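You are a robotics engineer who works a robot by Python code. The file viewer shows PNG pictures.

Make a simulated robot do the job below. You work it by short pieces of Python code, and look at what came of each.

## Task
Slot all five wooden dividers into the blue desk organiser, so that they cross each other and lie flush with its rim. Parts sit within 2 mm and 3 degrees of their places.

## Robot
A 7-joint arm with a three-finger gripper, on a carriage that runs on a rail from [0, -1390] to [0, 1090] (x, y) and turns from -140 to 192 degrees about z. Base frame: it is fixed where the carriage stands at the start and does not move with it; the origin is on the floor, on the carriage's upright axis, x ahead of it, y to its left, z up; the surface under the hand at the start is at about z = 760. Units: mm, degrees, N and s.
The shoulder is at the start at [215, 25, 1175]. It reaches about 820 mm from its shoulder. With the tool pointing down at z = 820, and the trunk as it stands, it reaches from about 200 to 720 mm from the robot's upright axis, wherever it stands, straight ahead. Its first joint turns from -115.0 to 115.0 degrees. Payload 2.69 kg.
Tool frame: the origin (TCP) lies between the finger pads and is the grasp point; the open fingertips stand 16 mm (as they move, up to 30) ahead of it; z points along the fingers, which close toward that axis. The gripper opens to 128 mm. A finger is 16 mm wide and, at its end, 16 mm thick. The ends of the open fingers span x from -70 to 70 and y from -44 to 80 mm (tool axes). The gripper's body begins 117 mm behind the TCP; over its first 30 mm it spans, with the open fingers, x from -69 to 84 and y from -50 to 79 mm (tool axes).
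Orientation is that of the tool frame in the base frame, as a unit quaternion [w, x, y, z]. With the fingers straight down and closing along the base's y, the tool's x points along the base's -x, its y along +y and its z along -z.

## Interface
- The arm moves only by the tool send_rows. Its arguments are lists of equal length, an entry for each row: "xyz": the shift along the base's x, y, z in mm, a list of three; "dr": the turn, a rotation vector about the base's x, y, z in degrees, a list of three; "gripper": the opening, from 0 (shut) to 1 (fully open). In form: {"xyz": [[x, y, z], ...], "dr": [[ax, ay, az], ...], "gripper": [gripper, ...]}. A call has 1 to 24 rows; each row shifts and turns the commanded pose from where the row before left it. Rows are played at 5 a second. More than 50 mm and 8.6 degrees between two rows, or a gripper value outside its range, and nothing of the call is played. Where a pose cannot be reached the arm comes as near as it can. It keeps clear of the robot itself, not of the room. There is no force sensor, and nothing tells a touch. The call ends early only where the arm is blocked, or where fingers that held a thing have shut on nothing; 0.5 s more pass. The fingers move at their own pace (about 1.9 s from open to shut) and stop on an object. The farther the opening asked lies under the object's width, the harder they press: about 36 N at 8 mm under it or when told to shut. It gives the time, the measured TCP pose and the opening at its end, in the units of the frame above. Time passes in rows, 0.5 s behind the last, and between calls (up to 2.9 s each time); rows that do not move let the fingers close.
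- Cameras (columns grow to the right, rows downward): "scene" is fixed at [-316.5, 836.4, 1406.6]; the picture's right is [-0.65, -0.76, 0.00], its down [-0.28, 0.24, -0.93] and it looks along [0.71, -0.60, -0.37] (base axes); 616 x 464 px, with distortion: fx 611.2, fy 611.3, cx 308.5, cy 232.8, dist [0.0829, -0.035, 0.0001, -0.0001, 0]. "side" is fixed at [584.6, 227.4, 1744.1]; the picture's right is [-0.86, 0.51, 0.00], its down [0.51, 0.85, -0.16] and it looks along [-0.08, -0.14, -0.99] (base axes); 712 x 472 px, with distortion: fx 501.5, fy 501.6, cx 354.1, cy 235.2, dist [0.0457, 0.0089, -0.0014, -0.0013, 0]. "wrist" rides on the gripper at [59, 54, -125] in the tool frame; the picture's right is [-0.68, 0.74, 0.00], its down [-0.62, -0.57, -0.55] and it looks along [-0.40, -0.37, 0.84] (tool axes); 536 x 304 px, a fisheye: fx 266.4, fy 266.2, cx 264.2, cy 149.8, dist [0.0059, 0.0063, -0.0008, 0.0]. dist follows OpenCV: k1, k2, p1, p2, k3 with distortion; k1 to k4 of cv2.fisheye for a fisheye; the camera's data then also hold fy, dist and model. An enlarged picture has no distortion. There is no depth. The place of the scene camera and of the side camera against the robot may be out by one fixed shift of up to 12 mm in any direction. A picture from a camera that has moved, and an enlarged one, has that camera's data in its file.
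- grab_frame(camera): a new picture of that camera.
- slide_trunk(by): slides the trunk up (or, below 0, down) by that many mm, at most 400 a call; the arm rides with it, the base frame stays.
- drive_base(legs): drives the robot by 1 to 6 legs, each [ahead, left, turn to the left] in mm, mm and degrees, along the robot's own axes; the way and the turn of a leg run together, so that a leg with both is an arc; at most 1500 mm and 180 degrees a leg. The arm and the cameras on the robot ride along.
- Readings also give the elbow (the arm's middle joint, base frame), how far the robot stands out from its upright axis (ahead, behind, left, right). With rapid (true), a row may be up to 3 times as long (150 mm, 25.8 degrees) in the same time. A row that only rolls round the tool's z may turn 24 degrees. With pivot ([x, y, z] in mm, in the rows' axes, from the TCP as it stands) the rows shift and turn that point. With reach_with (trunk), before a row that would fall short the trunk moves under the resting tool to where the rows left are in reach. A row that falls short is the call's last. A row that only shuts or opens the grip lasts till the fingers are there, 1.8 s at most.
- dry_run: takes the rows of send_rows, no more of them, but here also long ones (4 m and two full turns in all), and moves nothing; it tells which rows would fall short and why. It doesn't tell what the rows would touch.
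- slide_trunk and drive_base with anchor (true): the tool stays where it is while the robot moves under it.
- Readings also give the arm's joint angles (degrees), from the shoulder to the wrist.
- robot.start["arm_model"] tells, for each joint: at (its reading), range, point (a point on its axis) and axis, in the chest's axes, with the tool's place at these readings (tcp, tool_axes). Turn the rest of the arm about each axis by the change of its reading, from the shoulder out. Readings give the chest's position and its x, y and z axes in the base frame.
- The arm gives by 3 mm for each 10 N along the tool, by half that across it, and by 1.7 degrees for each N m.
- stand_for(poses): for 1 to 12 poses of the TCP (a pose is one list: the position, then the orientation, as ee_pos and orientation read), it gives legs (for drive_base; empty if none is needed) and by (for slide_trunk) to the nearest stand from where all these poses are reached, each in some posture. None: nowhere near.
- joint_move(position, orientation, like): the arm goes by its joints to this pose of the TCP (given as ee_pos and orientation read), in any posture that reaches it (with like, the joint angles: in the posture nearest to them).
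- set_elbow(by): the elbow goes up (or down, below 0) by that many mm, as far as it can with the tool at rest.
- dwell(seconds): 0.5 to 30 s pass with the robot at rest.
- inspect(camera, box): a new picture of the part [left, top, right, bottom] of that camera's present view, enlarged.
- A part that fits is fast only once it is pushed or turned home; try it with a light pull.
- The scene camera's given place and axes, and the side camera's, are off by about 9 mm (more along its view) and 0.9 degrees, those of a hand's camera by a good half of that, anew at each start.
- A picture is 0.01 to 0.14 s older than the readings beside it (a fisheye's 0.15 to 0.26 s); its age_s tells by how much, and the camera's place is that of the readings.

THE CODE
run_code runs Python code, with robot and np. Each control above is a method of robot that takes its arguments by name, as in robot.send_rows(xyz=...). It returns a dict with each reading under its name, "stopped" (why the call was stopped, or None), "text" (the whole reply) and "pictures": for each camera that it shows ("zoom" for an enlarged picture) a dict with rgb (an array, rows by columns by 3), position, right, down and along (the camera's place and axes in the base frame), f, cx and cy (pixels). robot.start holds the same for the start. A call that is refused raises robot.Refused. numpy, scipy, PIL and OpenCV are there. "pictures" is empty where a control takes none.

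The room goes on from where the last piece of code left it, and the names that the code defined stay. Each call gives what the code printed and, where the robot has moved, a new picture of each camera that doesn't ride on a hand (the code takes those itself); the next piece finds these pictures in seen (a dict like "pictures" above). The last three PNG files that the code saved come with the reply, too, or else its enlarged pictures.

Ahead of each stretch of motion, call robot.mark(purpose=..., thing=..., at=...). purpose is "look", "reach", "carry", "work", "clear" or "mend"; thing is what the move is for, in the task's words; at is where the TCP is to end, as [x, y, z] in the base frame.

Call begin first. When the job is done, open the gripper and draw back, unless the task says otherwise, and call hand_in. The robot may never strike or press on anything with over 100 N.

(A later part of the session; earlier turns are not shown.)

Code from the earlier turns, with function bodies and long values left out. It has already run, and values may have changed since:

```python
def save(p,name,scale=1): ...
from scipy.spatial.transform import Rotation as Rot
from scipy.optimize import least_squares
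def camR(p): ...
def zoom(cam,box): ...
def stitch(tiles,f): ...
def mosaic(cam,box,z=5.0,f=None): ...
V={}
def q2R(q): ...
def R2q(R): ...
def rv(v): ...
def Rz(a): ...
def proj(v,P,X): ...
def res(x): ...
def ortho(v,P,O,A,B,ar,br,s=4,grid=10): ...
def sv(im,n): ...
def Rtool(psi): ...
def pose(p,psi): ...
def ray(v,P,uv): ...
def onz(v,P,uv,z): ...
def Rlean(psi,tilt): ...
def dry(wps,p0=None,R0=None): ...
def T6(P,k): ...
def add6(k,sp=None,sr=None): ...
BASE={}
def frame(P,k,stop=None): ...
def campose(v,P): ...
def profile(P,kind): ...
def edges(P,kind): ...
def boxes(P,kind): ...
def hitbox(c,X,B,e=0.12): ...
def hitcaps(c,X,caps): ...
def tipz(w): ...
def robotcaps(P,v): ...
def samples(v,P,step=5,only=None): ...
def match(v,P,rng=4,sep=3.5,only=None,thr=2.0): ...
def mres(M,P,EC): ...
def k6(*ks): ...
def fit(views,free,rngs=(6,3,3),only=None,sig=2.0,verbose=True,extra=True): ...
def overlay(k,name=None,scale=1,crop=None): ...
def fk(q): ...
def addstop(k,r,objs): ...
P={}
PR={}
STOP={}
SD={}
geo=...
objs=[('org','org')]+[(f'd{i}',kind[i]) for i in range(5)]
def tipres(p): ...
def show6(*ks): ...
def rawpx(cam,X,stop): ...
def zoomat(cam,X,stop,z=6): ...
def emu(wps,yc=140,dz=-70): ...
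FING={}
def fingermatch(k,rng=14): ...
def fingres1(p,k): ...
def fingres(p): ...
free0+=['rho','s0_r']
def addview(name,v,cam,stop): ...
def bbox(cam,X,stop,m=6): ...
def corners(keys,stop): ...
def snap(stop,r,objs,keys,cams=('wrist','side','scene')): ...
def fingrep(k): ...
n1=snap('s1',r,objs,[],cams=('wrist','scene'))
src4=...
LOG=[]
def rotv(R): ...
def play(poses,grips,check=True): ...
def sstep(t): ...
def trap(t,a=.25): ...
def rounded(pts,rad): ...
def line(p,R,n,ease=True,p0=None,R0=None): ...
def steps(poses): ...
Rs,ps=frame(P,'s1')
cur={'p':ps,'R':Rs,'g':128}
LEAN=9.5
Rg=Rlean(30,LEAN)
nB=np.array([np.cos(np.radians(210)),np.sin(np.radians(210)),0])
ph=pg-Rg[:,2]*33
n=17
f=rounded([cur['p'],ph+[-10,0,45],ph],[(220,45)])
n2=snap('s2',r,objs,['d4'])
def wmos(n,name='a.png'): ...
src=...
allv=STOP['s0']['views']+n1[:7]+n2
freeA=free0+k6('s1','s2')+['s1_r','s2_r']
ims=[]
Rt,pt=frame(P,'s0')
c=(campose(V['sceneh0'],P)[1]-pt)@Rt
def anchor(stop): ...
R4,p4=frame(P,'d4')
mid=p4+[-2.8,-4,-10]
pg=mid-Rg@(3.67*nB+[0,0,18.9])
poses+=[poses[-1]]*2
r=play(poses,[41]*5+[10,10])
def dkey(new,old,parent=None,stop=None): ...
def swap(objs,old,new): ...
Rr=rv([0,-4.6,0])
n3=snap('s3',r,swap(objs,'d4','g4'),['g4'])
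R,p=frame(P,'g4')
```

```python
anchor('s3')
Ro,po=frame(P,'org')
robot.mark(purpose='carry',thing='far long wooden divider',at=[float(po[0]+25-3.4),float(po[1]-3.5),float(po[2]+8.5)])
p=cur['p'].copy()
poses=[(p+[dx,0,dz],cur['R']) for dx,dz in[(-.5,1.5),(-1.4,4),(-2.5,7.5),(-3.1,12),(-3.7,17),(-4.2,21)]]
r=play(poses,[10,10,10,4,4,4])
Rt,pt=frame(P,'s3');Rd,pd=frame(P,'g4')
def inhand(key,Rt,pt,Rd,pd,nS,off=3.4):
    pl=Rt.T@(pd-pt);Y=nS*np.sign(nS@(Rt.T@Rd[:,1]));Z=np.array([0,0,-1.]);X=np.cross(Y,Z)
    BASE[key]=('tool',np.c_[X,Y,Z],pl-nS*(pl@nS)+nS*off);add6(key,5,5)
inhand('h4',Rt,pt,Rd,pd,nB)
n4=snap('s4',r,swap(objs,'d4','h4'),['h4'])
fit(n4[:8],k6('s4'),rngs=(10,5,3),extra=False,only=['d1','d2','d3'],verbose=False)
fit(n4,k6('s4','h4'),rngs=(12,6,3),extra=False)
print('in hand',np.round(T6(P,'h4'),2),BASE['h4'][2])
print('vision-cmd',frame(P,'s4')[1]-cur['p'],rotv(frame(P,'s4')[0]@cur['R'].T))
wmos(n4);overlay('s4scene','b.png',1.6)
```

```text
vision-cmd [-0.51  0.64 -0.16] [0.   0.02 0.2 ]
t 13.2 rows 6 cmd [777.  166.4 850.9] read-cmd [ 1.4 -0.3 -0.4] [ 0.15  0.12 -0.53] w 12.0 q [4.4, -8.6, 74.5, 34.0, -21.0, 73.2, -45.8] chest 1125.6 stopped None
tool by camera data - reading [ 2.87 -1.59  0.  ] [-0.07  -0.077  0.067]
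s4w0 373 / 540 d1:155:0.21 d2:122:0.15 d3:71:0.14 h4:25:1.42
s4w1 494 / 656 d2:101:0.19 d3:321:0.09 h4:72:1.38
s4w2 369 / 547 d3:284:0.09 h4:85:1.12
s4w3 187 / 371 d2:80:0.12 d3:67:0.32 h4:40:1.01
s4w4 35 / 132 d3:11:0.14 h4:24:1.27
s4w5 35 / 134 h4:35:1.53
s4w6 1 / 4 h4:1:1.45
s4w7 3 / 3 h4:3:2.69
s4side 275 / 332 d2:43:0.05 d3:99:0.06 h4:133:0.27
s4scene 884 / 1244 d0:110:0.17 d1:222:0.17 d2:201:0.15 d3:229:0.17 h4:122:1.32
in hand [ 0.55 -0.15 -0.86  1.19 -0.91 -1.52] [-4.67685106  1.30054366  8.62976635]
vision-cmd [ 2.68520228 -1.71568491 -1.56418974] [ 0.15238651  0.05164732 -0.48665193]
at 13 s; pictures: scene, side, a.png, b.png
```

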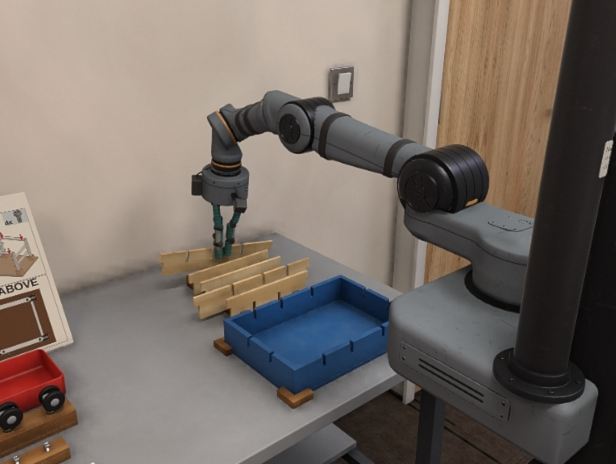

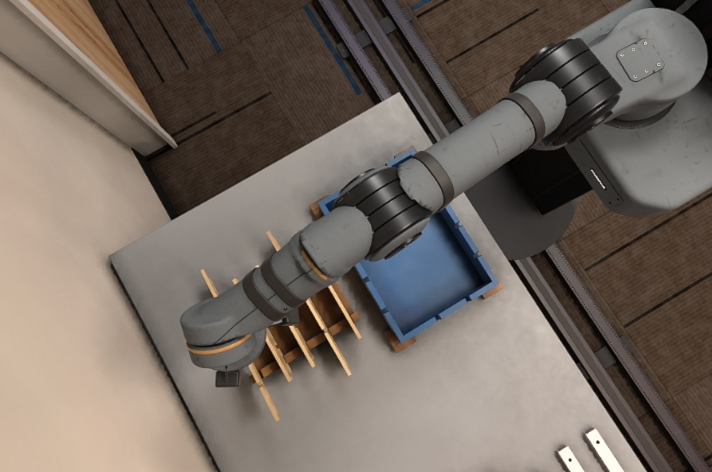

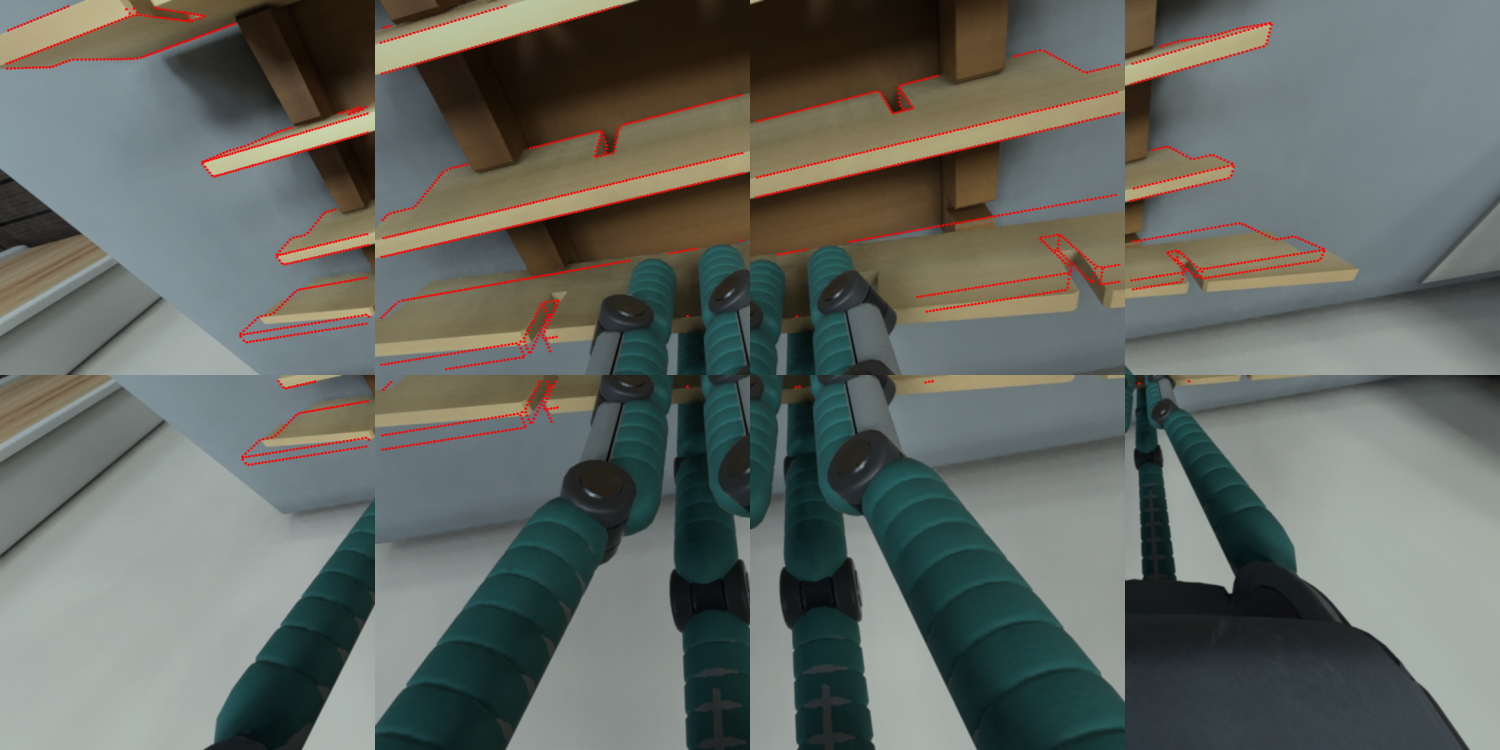

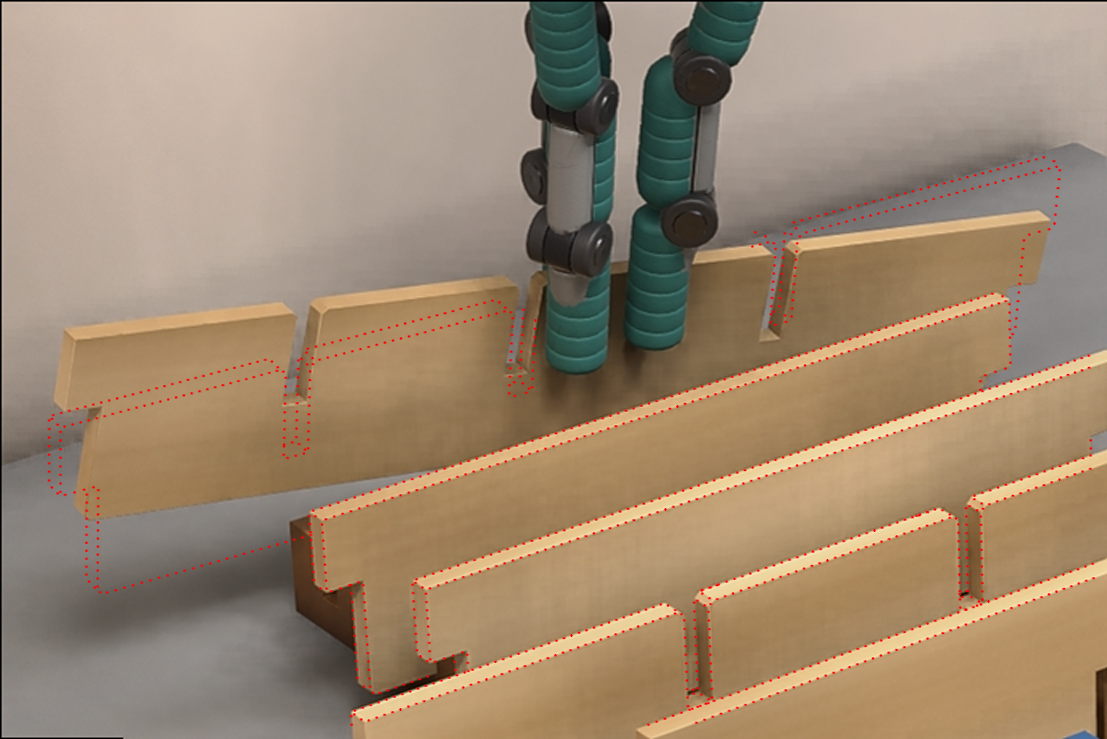

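```python
def clickfit(key,stop,obs):
    free=k6(key)
    def f(x):
        p=dict(P);p.update(zip(free,x));R,t=frame(p,key,stop);r=[]
        for k,X,uv in obs: r+=list(proj(V[k],p,R@np.array(X)+t)[0]-uv)
        return np.r_[r,x/[3,1,3,2,20,2]]
    s=least_squares(f,T6(P,key));P.update(zip(free,s.x));print(np.round(s.fun,1))
a=P['Ll']/2
clickfit('h4','s4',[('s4scene',(a,0,0),np.array([69,331])/1.6),('s4scene',(-a,0,0),np.array([1045,213])/1.6),('s4w0',(-a,0,0),np.array([263,321])/.7),('s4w3',(a,0,0),np.array([1357-1125,274])/.7)])
PR['h4_4']=(0,30)
fit(n4,k6('s4','h4'),rngs=(10,6,3,3),extra=False)
print('in hand',np.round(T6(P,'h4'),2))
R,p=frame(P,'h4','s4');print(rotv(R@R4.T))
for X in(-139,-76,-60,60,76): print(X,np.round(R@[X,0,-P['Hd']]+p-(p4-[0,0,P['Hd']]),1))
print('vision-cmd',frame(P,'s4')[1]-cur['p'],rotv(frame(P,'s4')[0]@cur['R'].T))
wmos(n4);overlay('s4scene','b.png',1.6)
save(zoomat('wrist',p4+[0,-68,-38],'s4'),'c.png',2)
```

```text
[ 1.3  3.4  0.1  2.7 -1.4  2.5  1.3  2.5 -0.7 -1.   0.3  0.  -0.5 -0.6]
s4w0 438 / 522 d1:155:0.19 d2:122:0.27 d3:71:0.25 h4:90:0.11
s4w1 612 / 672 d2:100:0.26 d3:321:0.10 h4:191:0.32
s4w2 480 / 535 d3:283:0.26 h4:197:0.17
s4w3 329 / 396 d2:82:0.40 d3:67:0.13 h4:180:0.25
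s4w4 101 / 116 d3:11:0.29 h4:90:0.14
s4w5 103 / 130 h4:103:0.14
s4w6 40 / 41 h4:40:0.18
s4w7 14 / 15 h4:14:0.17
s4side 271 / 329 d2:44:0.05 d3:100:0.06 h4:127:0.54
s4scene 965 / 1239 d0:110:0.17 d1:222:0.17 d2:201:0.15 d3:226:0.17 h4:206:1.25
in hand [-3.1   0.03  0.22  1.07 -9.73 -0.88]
[10.08905663 -8.18073587 -0.3292286 ]
-139 [   1.5 -132.8   -3.2]
-76 [  1.1 -70.8   7.8]
-60 [  1.  -55.   10.6]
60 [ 0.2 63.1 31.6]
76 [ 0.1 78.9 34.4]
vision-cmd [ 2.63236402 -1.96862168 -1.3965769 ] [ 0.32225265  0.05397481 -0.4595869 ]
at 13 s; pictures: a.png, b.png, c.png
```

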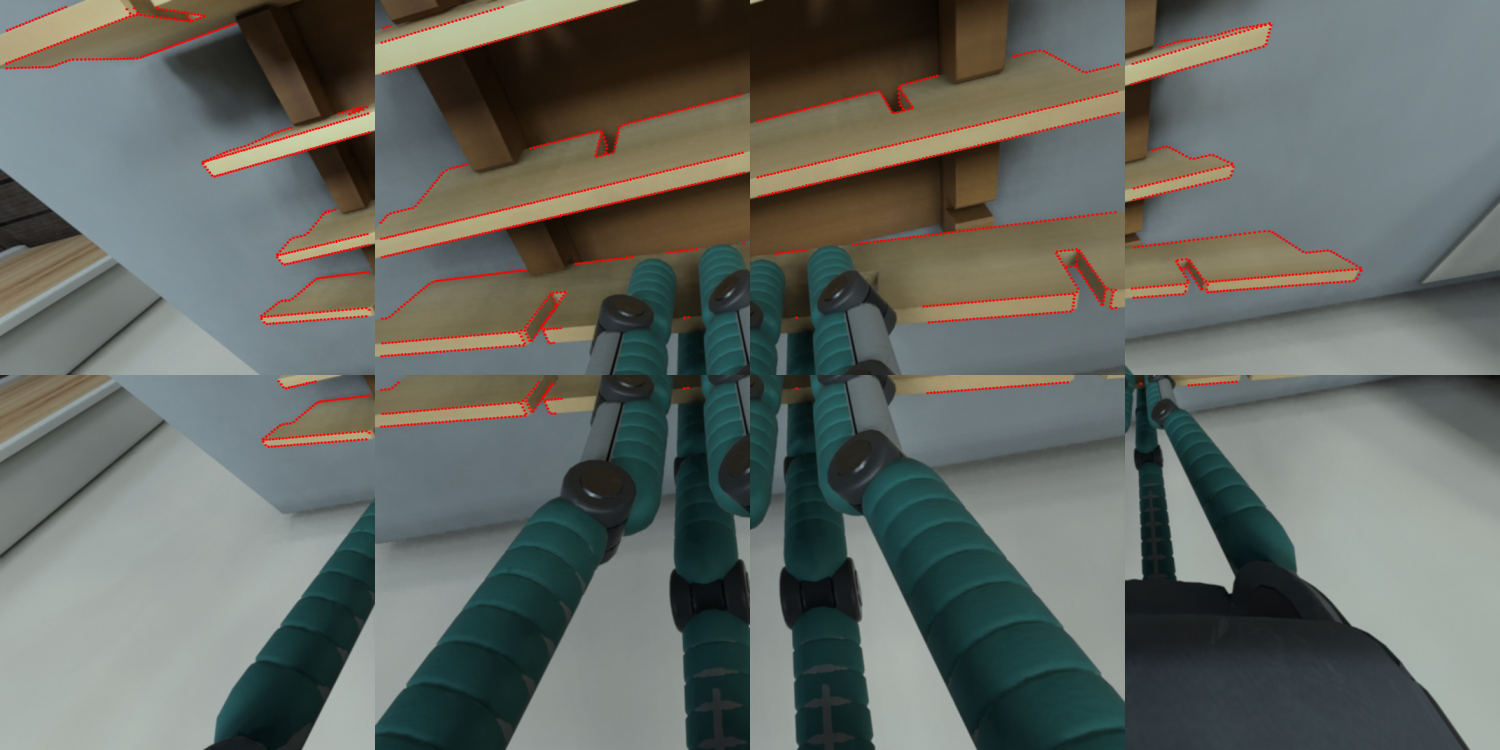

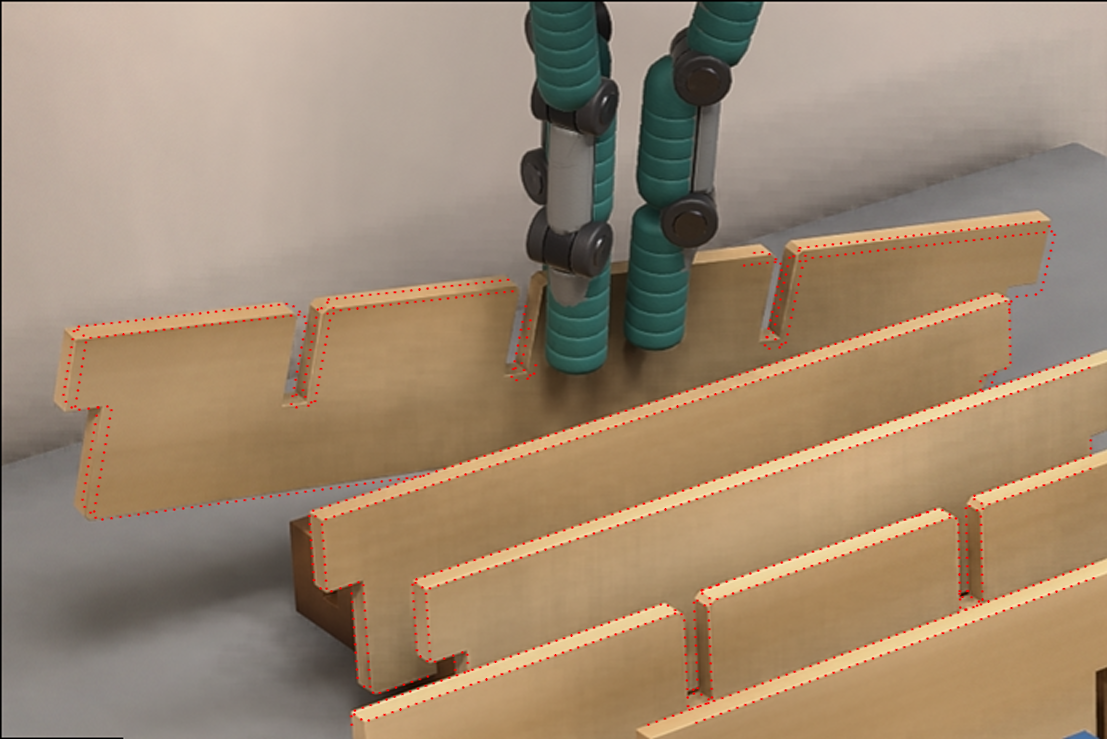

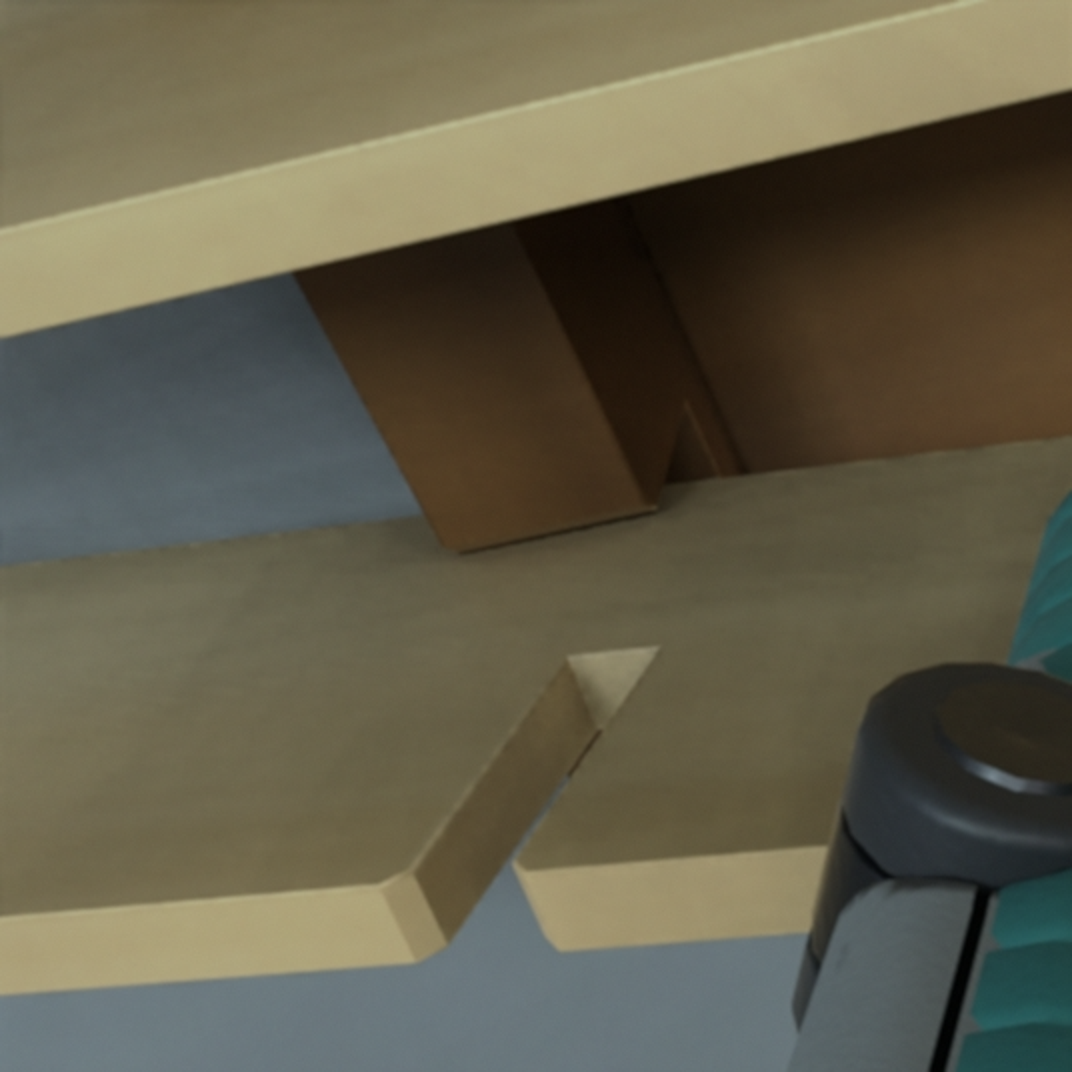

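```python
r=robot.dwell(seconds=0.5);print(r['text'])
dkey('h4b','h4','tool','s4')
n5=snap('s5',r,swap(objs,'d4','h4b'),['h4b'])
print([V[k]['age_s'] for k in n5[:8]],[V[k]['age_s'] for k in n4[:8]])
fit(n5[:8],k6('s5'),rngs=(10,5,3),extra=False,only=['d1','d2','d3'],verbose=False)
fit(n5,k6('s5','h4b'),rngs=(12,6,3,3),extra=False)
print('in hand',np.round(T6(P,'h4b'),2))
R,p=frame(P,'h4b','s5');print(rotv(R@R4.T))
for X in(-139,-76,-60,60,76): print(X,np.round(R@[X,0,-P['Hd']]+p-(p4-[0,0,P['Hd']]),1))
print('vision-cmd',frame(P,'s5')[1]-cur['p'],rotv(frame(P,'s5')[0]@cur['R'].T))
wmos(n5);overlay('s5scene','b.png',1.6)
```

```text
time: 13.7
ee_pos: [778.3, 166.0, 850.5]
orientation: [0.079, -0.255, 0.963, -0.02]
grip_width: 12.0
joint angles: [4.4, -8.5, 74.5, 33.9, -21.0, 73.3, -45.8]
elbow: [503.4, 148.0, 1166.8]
trunk travel left (down, up): [-742.0, 248.0]
robot x, y, heading: [1.2, 137.6, 0.1]
stands out: [826.0, 219.0, 1159.0, 1741.0]
chest position: [-1.3, 141.0, 1125.5]
chest axes: [[1.0, -0.0015, 0.0004], [0.0015, 1.0, -0.0001], [-0.0004, 0.0001, 1.0]]
tool by camera data - reading [ 2.94 -1.64 -0.04] [-0.037 -0.06   0.064]
[0.214, 0.214, 0.214, 0.214, 0.214, 0.214, 0.214, 0.214] [0.236, 0.236, 0.236, 0.236, 0.236, 0.236, 0.236, 0.236]
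s5w0 449 / 532 d1:164:0.27 d2:124:0.15 d3:71:0.21 h4b:90:0.10
s5w1 623 / 670 d2:101:0.18 d3:322:0.08 h4b:200:0.11
s5w2 483 / 536 d3:282:0.12 h4b:201:0.15
s5w3 327 / 387 d2:78:0.17 d3:65:0.28 h4b:184:0.12
s5w4 98 / 112 d3:9:0.28 h4b:89:0.08
s5w5 111 / 128 h4b:111:0.05
s5w6 40 / 41 h4b:40:0.04
s5w7 13 / 14 h4b:13:0.10
s5side 279 / 322 d2:43:0.06 d3:96:0.07 h4b:140:0.45
s5scene 1012 / 1203 d0:91:0.17 d1:206:0.17 d2:198:0.15 d3:226:0.14 h4b:291:0.16
in hand [ 0.52 -0.17 -0.5  -0.19  0.46 -0.2 ]
[ 9.42173125 -8.47175665 -0.60143896]
-139 [   0.9 -131.3    0.5]
-76 [  0.8 -69.1  10.8]
-60 [  0.8 -53.4  13.4]
60 [ 0.6 65.  33.1]
76 [ 0.6 80.8 35.7]
vision-cmd [ 2.24575851 -0.13664099  1.19526258] [ 0.10275005 -0.06441119 -0.51235758]
at 14 s; pictures: scene, side, a.png, b.png
```

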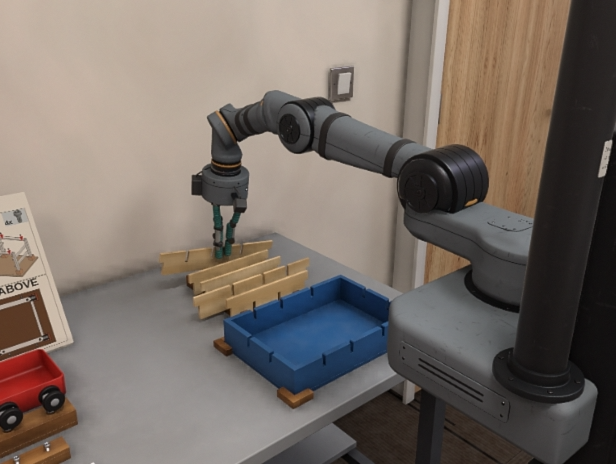

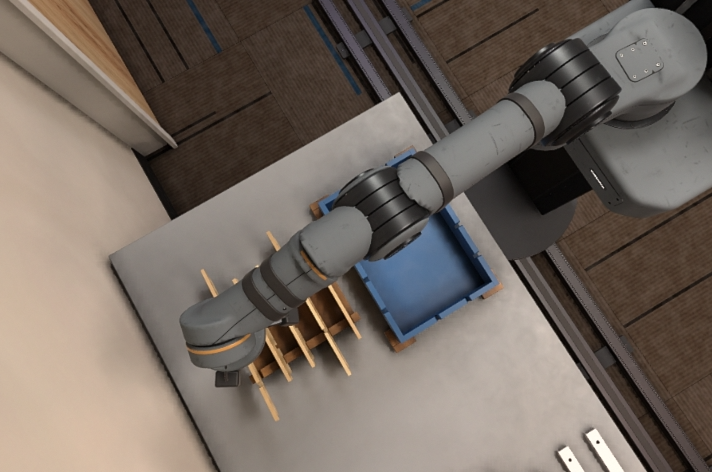

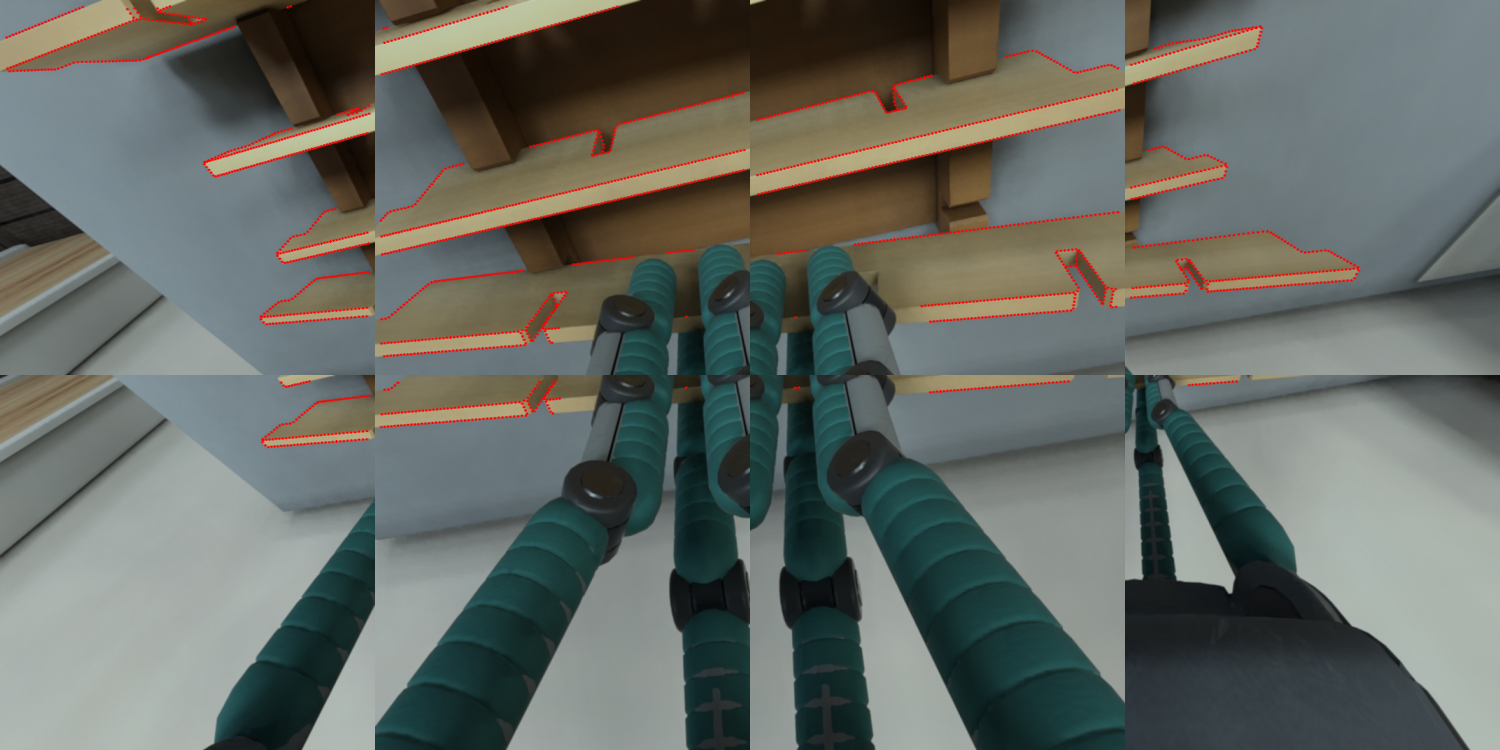

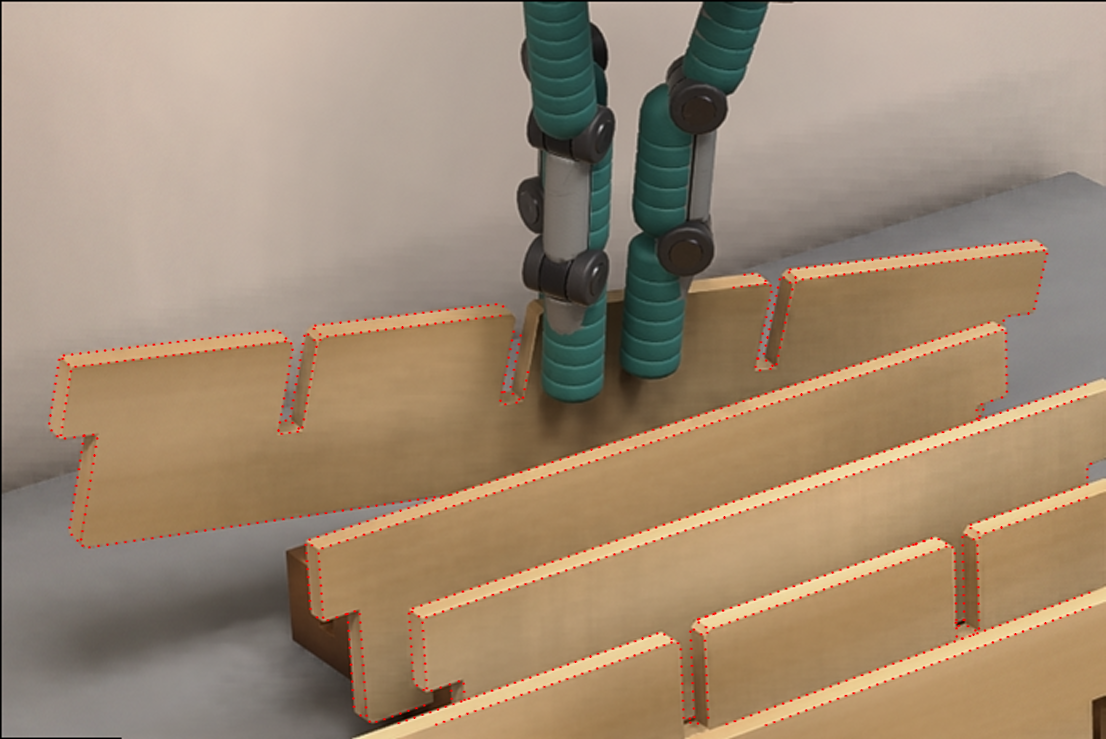

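```python
src5=r'''
def target(kd,c,h):
    Ro,po=frame(P,'org')
    if kd=='long': return Ro@Rz(90),po+Ro@[c,0,h]
    return Ro,po+Ro@[0,c,h]
def local(key):
    _,R0,p0=BASE[key];d=T6(P,key);return R0@rv(d[3:]),p0+R0@d[:3]
def toolfor(key,Rd,pd):
    Rh,ph=local(key);Rt=Rd@Rh.T;return pd-Rt@ph,Rt
def boxdist(X,B): return min(np.linalg.norm(np.maximum(np.maximum(lo-X,X-hi),0),axis=1).min() for lo,hi in B)
def clearance(poses,objs,held=None,w=13,skip=()):
    pts=None;out=[]
    if held:
        E=edges(P,dict(objs)[held]);pts=np.vstack([a+(b-a)*np.linspace(0,1,int(np.linalg.norm(b-a)/3)+2)[:,None] for a,b in E]);Rh,ph=local(held);pts=pts@Rh.T+ph
    prev=(cur['p'],cur['R'])
    for i,(p,R) in enumerate(poses):
        m=1e9;ww=w[i] if np.ndim(w) else w
        fp=np.array([[(ww/2+8)*np.cos(a)+8*np.cos(b),(ww/2+8)*np.sin(a)+8*np.sin(b),z] for a in np.radians([90,210,330]) for b in np.radians(np.arange(0,360,30)) for z in(tipz(ww),tipz(ww)-12,tipz(ww)-24)])
        allp=fp if pts is None else np.vstack([pts,fp])
        for q,S in line(p,R,3,False,*prev):
            X=allp@S.T+q
            for key,kd in objs:
                if key==held or key in skip: continue
                Ro,po=frame(P,key);m=min(m,boxdist((X-po)@Ro,boxes(P,kd)))
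        prev=(p,R);out.append(round(float(m),1))
    return out
def report(key,stop,kd,c):
    R,p=frame(P,key,stop);Rd,pd=target(kd,c,0);a=(P['Bl'] if kd=='long' else P['Bs'])/2
    print(key,'top centre (along,across,up)',np.round(Rd.T@(p-pd),2),'rot (lean,pitch,yaw)',np.round(rotv(Rd.T@R),2))
    for nm,z,aa in(('bottom',-P['Hd'],a),('ear',-P['eh'],a+5)):
        print('  ',nm,[np.round(Rd.T@(R@[s*aa,0,z]+p-pd)-[s*aa,0,0],2) for s in(-1,1)])
'''
exec(src5)
Rd,pd=target('long',P['u2'],P['Hd']+7)
pt,Rt=toolfor('h4b',Rd,pd);print(pt,rotv(Rt@Rtool(30).T))
p0=cur['p'].copy();R0=cur['R'].copy()
f=rounded([p0,[p0[0]-8,p0[1],915],[pt[0]+10,pt[1],915],pt],[(40,50),(50,14)])
n=19;w=rotv(Rt@R0.T)
poses=[(f(float(trap(t,.4))),rv(w*sstep((t-.05)/.7))@R0) for t in np.arange(1,n+1)/n];poses+=[poses[-1]]
objs=swap(objs,'d4','h4b')
print(steps(poses),clearance(poses,objs,'h4b'))
r=play(poses,[4]*len(poses))
n6=snap('s6',r,objs,['h4b','org'])
fit(n6[:8],k6('s6'),rngs=(10,5,3),extra=False,only=['org','d0','d1','d2','d3'],verbose=False)
fit(n6,k6('s6','h4b'),rngs=(10,5,3,3),extra=False)
print('in hand',np.round(T6(P,'h4b'),2));report('h4b','s6','long',P['u2'])
print('vision-cmd',frame(P,'s6')[1]-cur['p'],rotv(frame(P,'s6')[0]@cur['R'].T))
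wmos(n6);overlay('s6scene','b.png',1.2);overlay('s6side','c.png',1)
```

```text
[456.34328158 170.30274371 887.55941149] [-9.26658352 -0.90570161  1.06181694]
(np.float64(33.0), np.float64(1.4)) [20.1, 20.0, 21.3, 27.8, 24.6, 17.2, 20.3, 24.3, 24.9, 25.8, 29.2, 34.4, 33.1, 33.9, 31.2, 25.0, 15.3, 9.3, 7.3, 7.3]
t 18.5 rows 20 cmd [456.3 170.3 887.6] read-cmd [ 1.2 -0.6  0.2] [ 0.44 -0.26  0.16] w 11.2 q [22.4, -50.6, 26.4, 131.4, -26.9, 30.7, 6.5] chest 1125.8 stopped None
tool by camera data - reading [ 0.6  -0.06 -1.52] [-0.021 -0.132  0.036]
s6w0 398 / 510 org:312:0.68 h4b:86:0.20
s6w1 369 / 441 org:162:0.25 h4b:207:0.14
s6w2 279 / 337 org:75:0.97 h4b:204:0.28
s6w3 471 / 618 org:276:0.50 d0:9:0.37 d1:3:0.37 h4b:183:0.29
s6w4 123 / 166 org:37:0.15 h4b:86:0.16
s6w5 218 / 269 org:46:0.76 d1:23:0.32 d2:26:0.44 d3:14:0.62 h4b:109:0.10
s6w6 268 / 329 org:101:0.78 d0:43:0.22 d1:62:0.93 d2:15:0.50 d3:19:0.87 h4b:28:0.40
s6w7 78 / 128 org:47:0.52 d0:13:0.22 d1:6:0.35 d2:1:0.56 d3:1:2.16 h4b:10:0.26
s6side 1609 / 2038 org:1083:0.14 d0:121:0.18 d1:137:0.16 h4b:268:0.42
s6scene 1923 / 2398 org:814:0.18 d0:213:0.10 d1:232:0.14 d2:152:0.10 d3:65:0.09 h4b:447:0.25
in hand [ 0.76  0.2  -0.29 -0.61  0.54  0.78]
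h4b top centre (along,across,up) [-0.83 -1.98 59.13] rot (lean,pitch,yaw) [-0.95 -0.36  1.18]
   bottom [array([-0.46, -5.72,  6.63]), array([-0.53,  0.05,  8.35])]
   ear [array([-0.67, -5.29, 38.6 ]), array([-0.74,  0.68, 40.37])]
vision-cmd [ 2.26496644 -1.14841384  0.24020861] [ 0.44420068 -0.52302546  0.21439606]
at 19 s; pictures: scene, side, a.png, b.png, c.png
```

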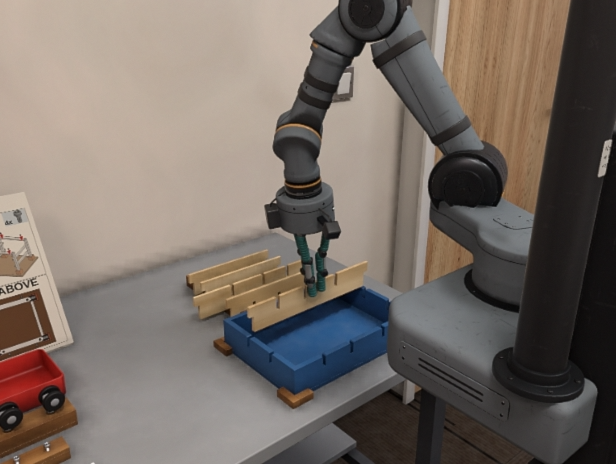

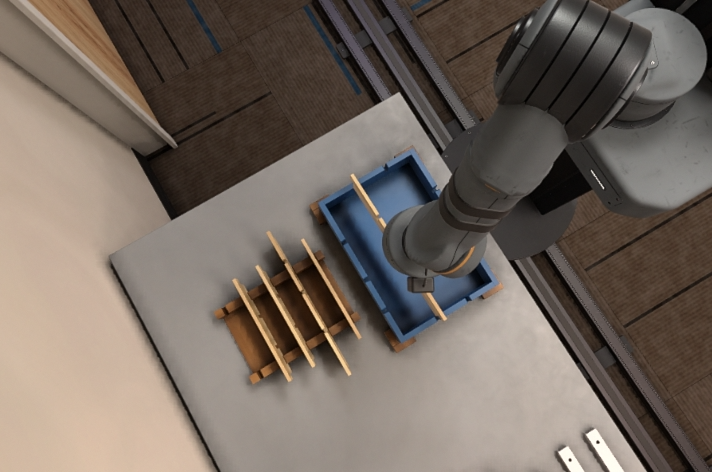

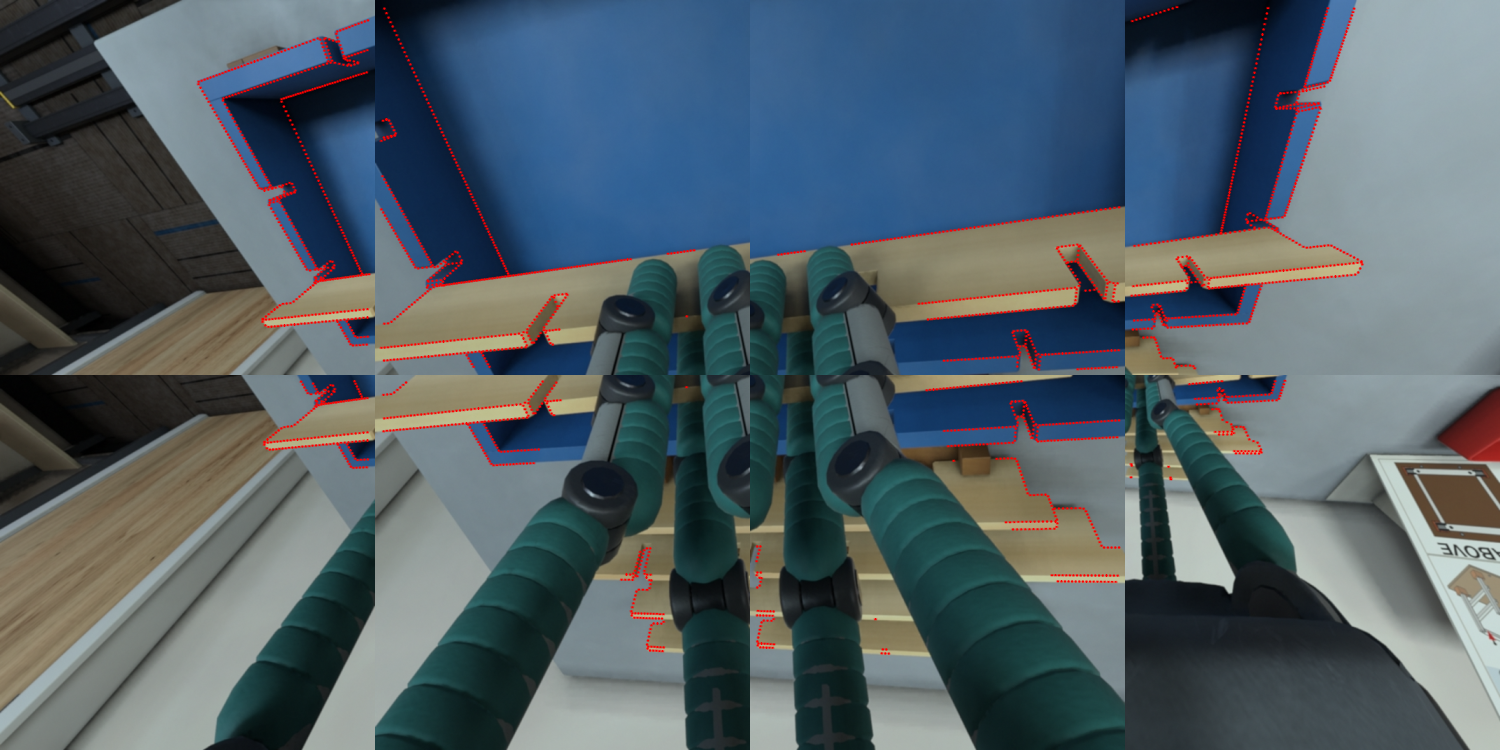

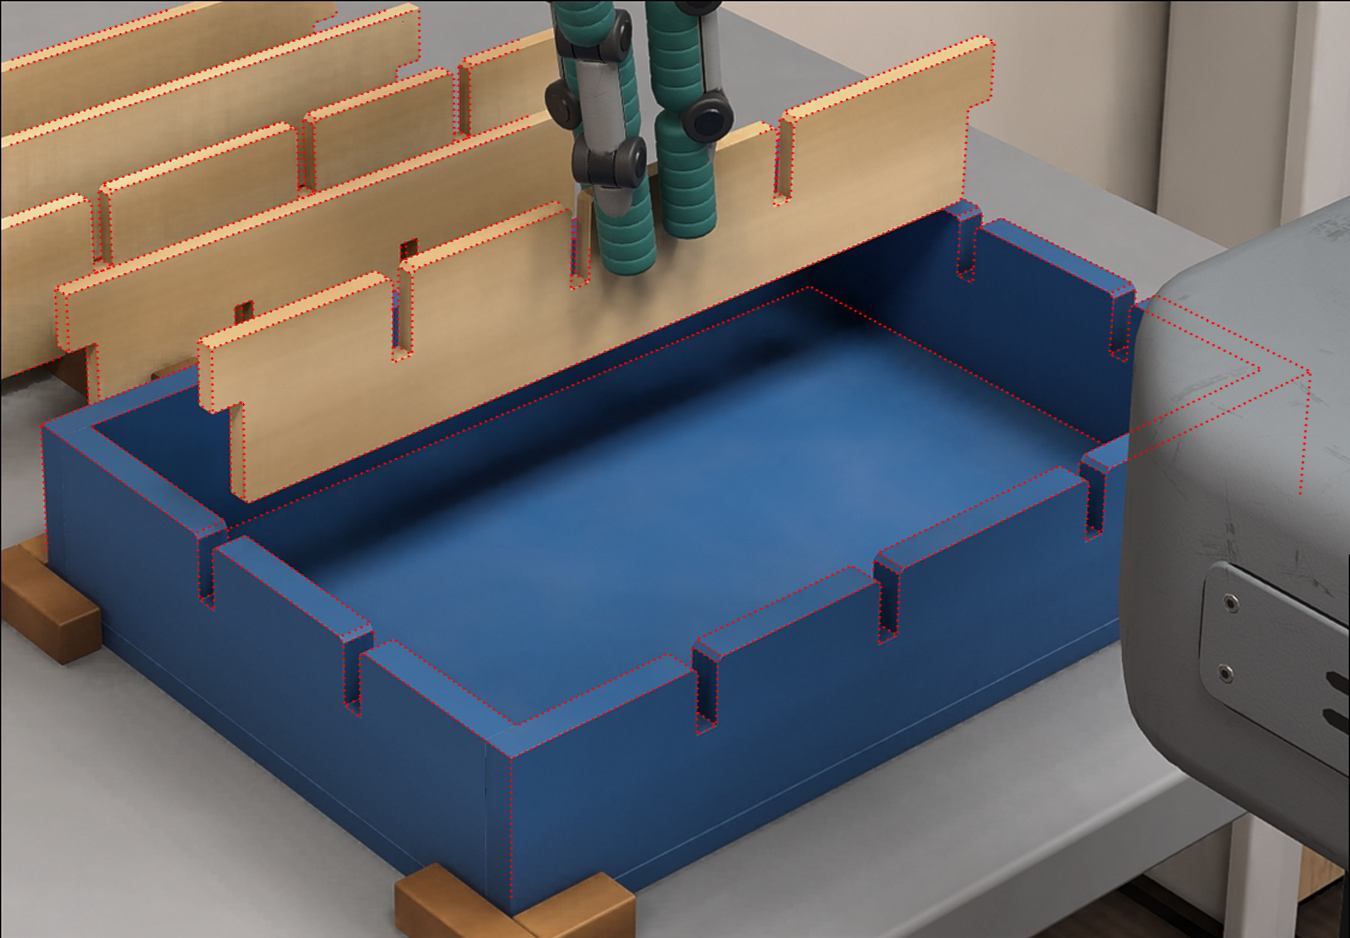

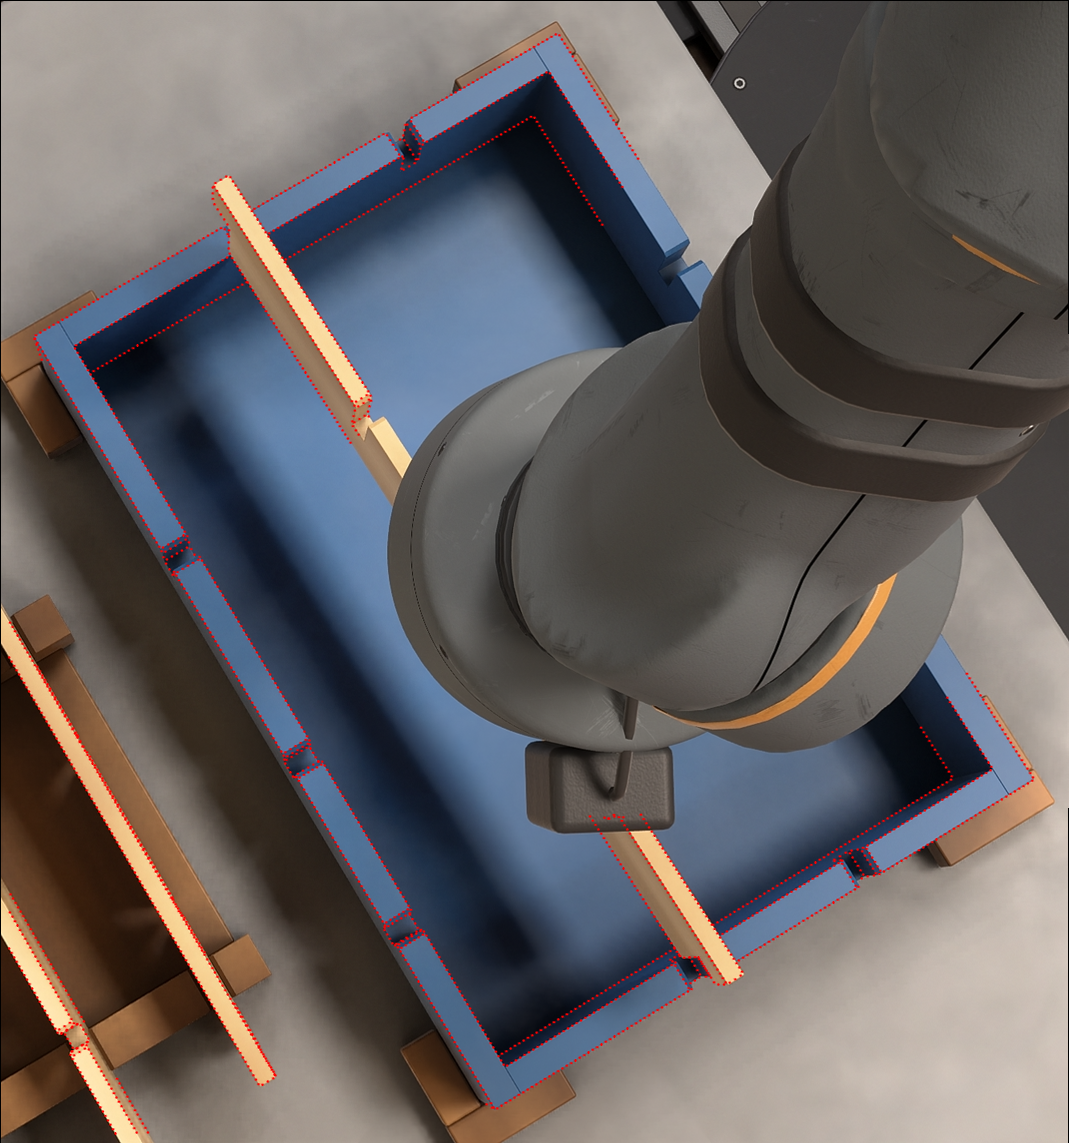

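```python
src6=r'''
def measure(stop,held,kd,c,verbose=False,rng=10):
    n=STOP[stop]['views'];ob=STOP[stop]['objs'];static=[k for k,_ in ob if k!=held]
    fit(n[:8],k6(stop),rngs=(rng,5,3),extra=False,only=static,verbose=False)
    fit(n[:8],k6(stop,held),rngs=(rng,5,3),extra=False,verbose=verbose)
    print('wrist only:');report(held,stop,kd,c)
    fk_=stop+'f';dkey(fk_,held,None,stop);STOP[stop]['objs']=swap(ob,held,fk_)
    fit(n[8:],k6(fk_),rngs=(6,3,3),extra=False,verbose=verbose)
    print('fixed only:');report(fk_,stop,kd,c);print('   sd',np.round([SD[k] for k in k6(fk_)],2))
    STOP[stop]['objs']=ob
    print('in hand',np.round(T6(P,held),2),'vision-cmd',np.round(frame(P,stop)[1]-cur['p'],2),np.round(rotv(frame(P,stop)[0]@cur['R'].T),2))
'''
exec(src6)
measure('s6','h4b','long',P['u2'],True)
print([V[k]['age_s'] for k in n6[:2]])
```

```text
s6w0 396 / 511 org:309:0.10 h4b:87:0.23
s6w1 379 / 444 org:167:0.15 h4b:212:0.08
s6w2 285 / 340 org:80:0.14 h4b:205:0.14
s6w3 462 / 617 org:269:0.24 d0:9:0.06 d1:3:0.02 h4b:181:0.29
s6w4 123 / 166 org:37:0.13 h4b:86:0.20
s6w5 220 / 270 org:48:0.08 d1:22:0.30 d2:26:0.21 d3:14:0.20 h4b:110:0.15
s6w6 270 / 328 org:103:0.18 d0:44:0.18 d1:61:0.21 d2:14:0.14 d3:18:0.17 h4b:30:0.29
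s6w7 77 / 127 org:46:0.36 d0:13:0.25 d1:6:0.24 d2:1:0.37 d3:1:2.59 h4b:10:0.19
wrist only:
h4b top centre (along,across,up) [-0.94 -3.11 58.7 ] rot (lean,pitch,yaw) [-0.74 -0.36  1.19]
   bottom [array([-0.58, -6.67,  6.19]), array([-0.65, -0.88,  7.91])]
   ear [array([-0.78, -6.37, 38.16]), array([-0.85, -0.36, 39.93])]
s6side 1600 / 2027 org:1080:0.14 d0:121:0.18 d1:137:0.16 s6f:262:0.20
s6scene 1919 / 2394 org:813:0.18 d0:213:0.10 d1:232:0.14 d2:152:0.10 d3:65:0.09 s6f:444:0.12
fixed only:
s6f top centre (along,across,up) [-0.62 -1.86 59.16] rot (lean,pitch,yaw) [-0.91 -0.38  1.21]
   bottom [array([-0.23, -5.61,  6.62]), array([-0.3 ,  0.28,  8.41])]
   ear [array([-0.45, -5.22, 38.58]), array([-0.52,  0.89, 40.44])]
   sd [0.09 0.05 0.05 0.09 0.03 0.02]
in hand [ 0.43 -0.03 -0.59 -0.56  0.45  0.82] vision-cmd [ 3.19 -0.93  0.11] [ 0.35 -0.35  0.17]
[0.221, 0.221]
at 19 s; pictures: none, as the robot has not moved
```

```python
src7=r'''
def goal(key,stop,kd,c,h,shift=(0,0,0)):
    R,p=frame(P,key,stop);Rd,pd=target(kd,c,h);D=Rd@R.T
    return pd+Rd@np.array(shift)+D@(cur['p']-p),D@cur['R']
def lower(pt,Rt,n,nfix=2,still=2):
    p0,R0=cur['p'],cur['R'];w=rotv(Rt@R0.T);o=[]
    for i in range(1,n+1):
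        a=min(1,i/nfix);b=float(trap(i/n,.4))
        o.append((np.r_[p0[:2]+(pt[:2]-p0[:2])*a,p0[2]+(pt[2]-p0[2])*b],rv(w*a)@R0))
    return o+[o[-1]]*still
'''
exec(src7)
pt,Rt=goal('s6f','s6','long',P['u2'],P['eh']+3.5,(0,-.4,0))
poses=lower(pt,Rt,7);print([np.round(p-cur['p'],1) for p,_ in poses])
r=play(poses,[4]*len(poses))
n7=snap('s7',r,objs,['h4b','org'])
measure('s7','h4b','long',P['u2'])
wmos(n7);overlay('s7scene','b.png',1.2)
```

```text
[array([-0.6,  0.4, -1.5]), array([-1.3,  0.8, -6.1]), array([ -1.3,   0.8, -13.7]), array([ -1.3,   0.8, -22.2]), array([ -1.3,   0.8, -29.8]), array([ -1.3,   0.8, -34.4]), array([ -1.3,   0.8, -35.9]), array([ -1.3,   0.8, -35.9]), array([ -1.3,   0.8, -35.9])]
t 20.4 rows 9 cmd [455.  171.1 851.6] read-cmd [2.5 0.6 0.5] [-0.01 -0.4   0.35] w 11.2 q [22.9, -51.9, 34.4, 130.4, -30.5, 24.7, 15.5] chest 1125.8 stopped None
tool by camera data - reading [-0.46 -1.26 -2.2 ] [ 0.178 -0.046  0.056]
wrist only:
h4b top centre (along,across,up) [ 0.53 -0.56 22.86] rot (lean,pitch,yaw) [-0.09  0.41  0.18]
   bottom [array([  0.16,  -1.07, -27.79]), array([  0.15,  -0.2 , -29.79])]
   ear [array([ 0.39, -1.04,  4.24]), array([ 0.38, -0.13,  2.17])]
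fixed only:
s7f top centre (along,across,up) [ 0.54 -0.67 22.19] rot (lean,pitch,yaw) [-0.13  0.41  0.17]
   bottom [array([  0.17,  -1.22, -28.45]), array([  0.16,  -0.37, -30.47])]
   ear [array([ 0.4 , -1.16,  3.58]), array([ 0.39, -0.28,  1.5 ])]
   sd [0.09 0.05 0.06 0.09 0.03 0.02]
in hand [ 0.43 -0.03 -0.58 -0.6   0.45  0.85] vision-cmd [ 2.05 -0.05  0.22] [-0.05 -0.58  0.35]
at 20 s; pictures: scene, side, a.png, b.png
```

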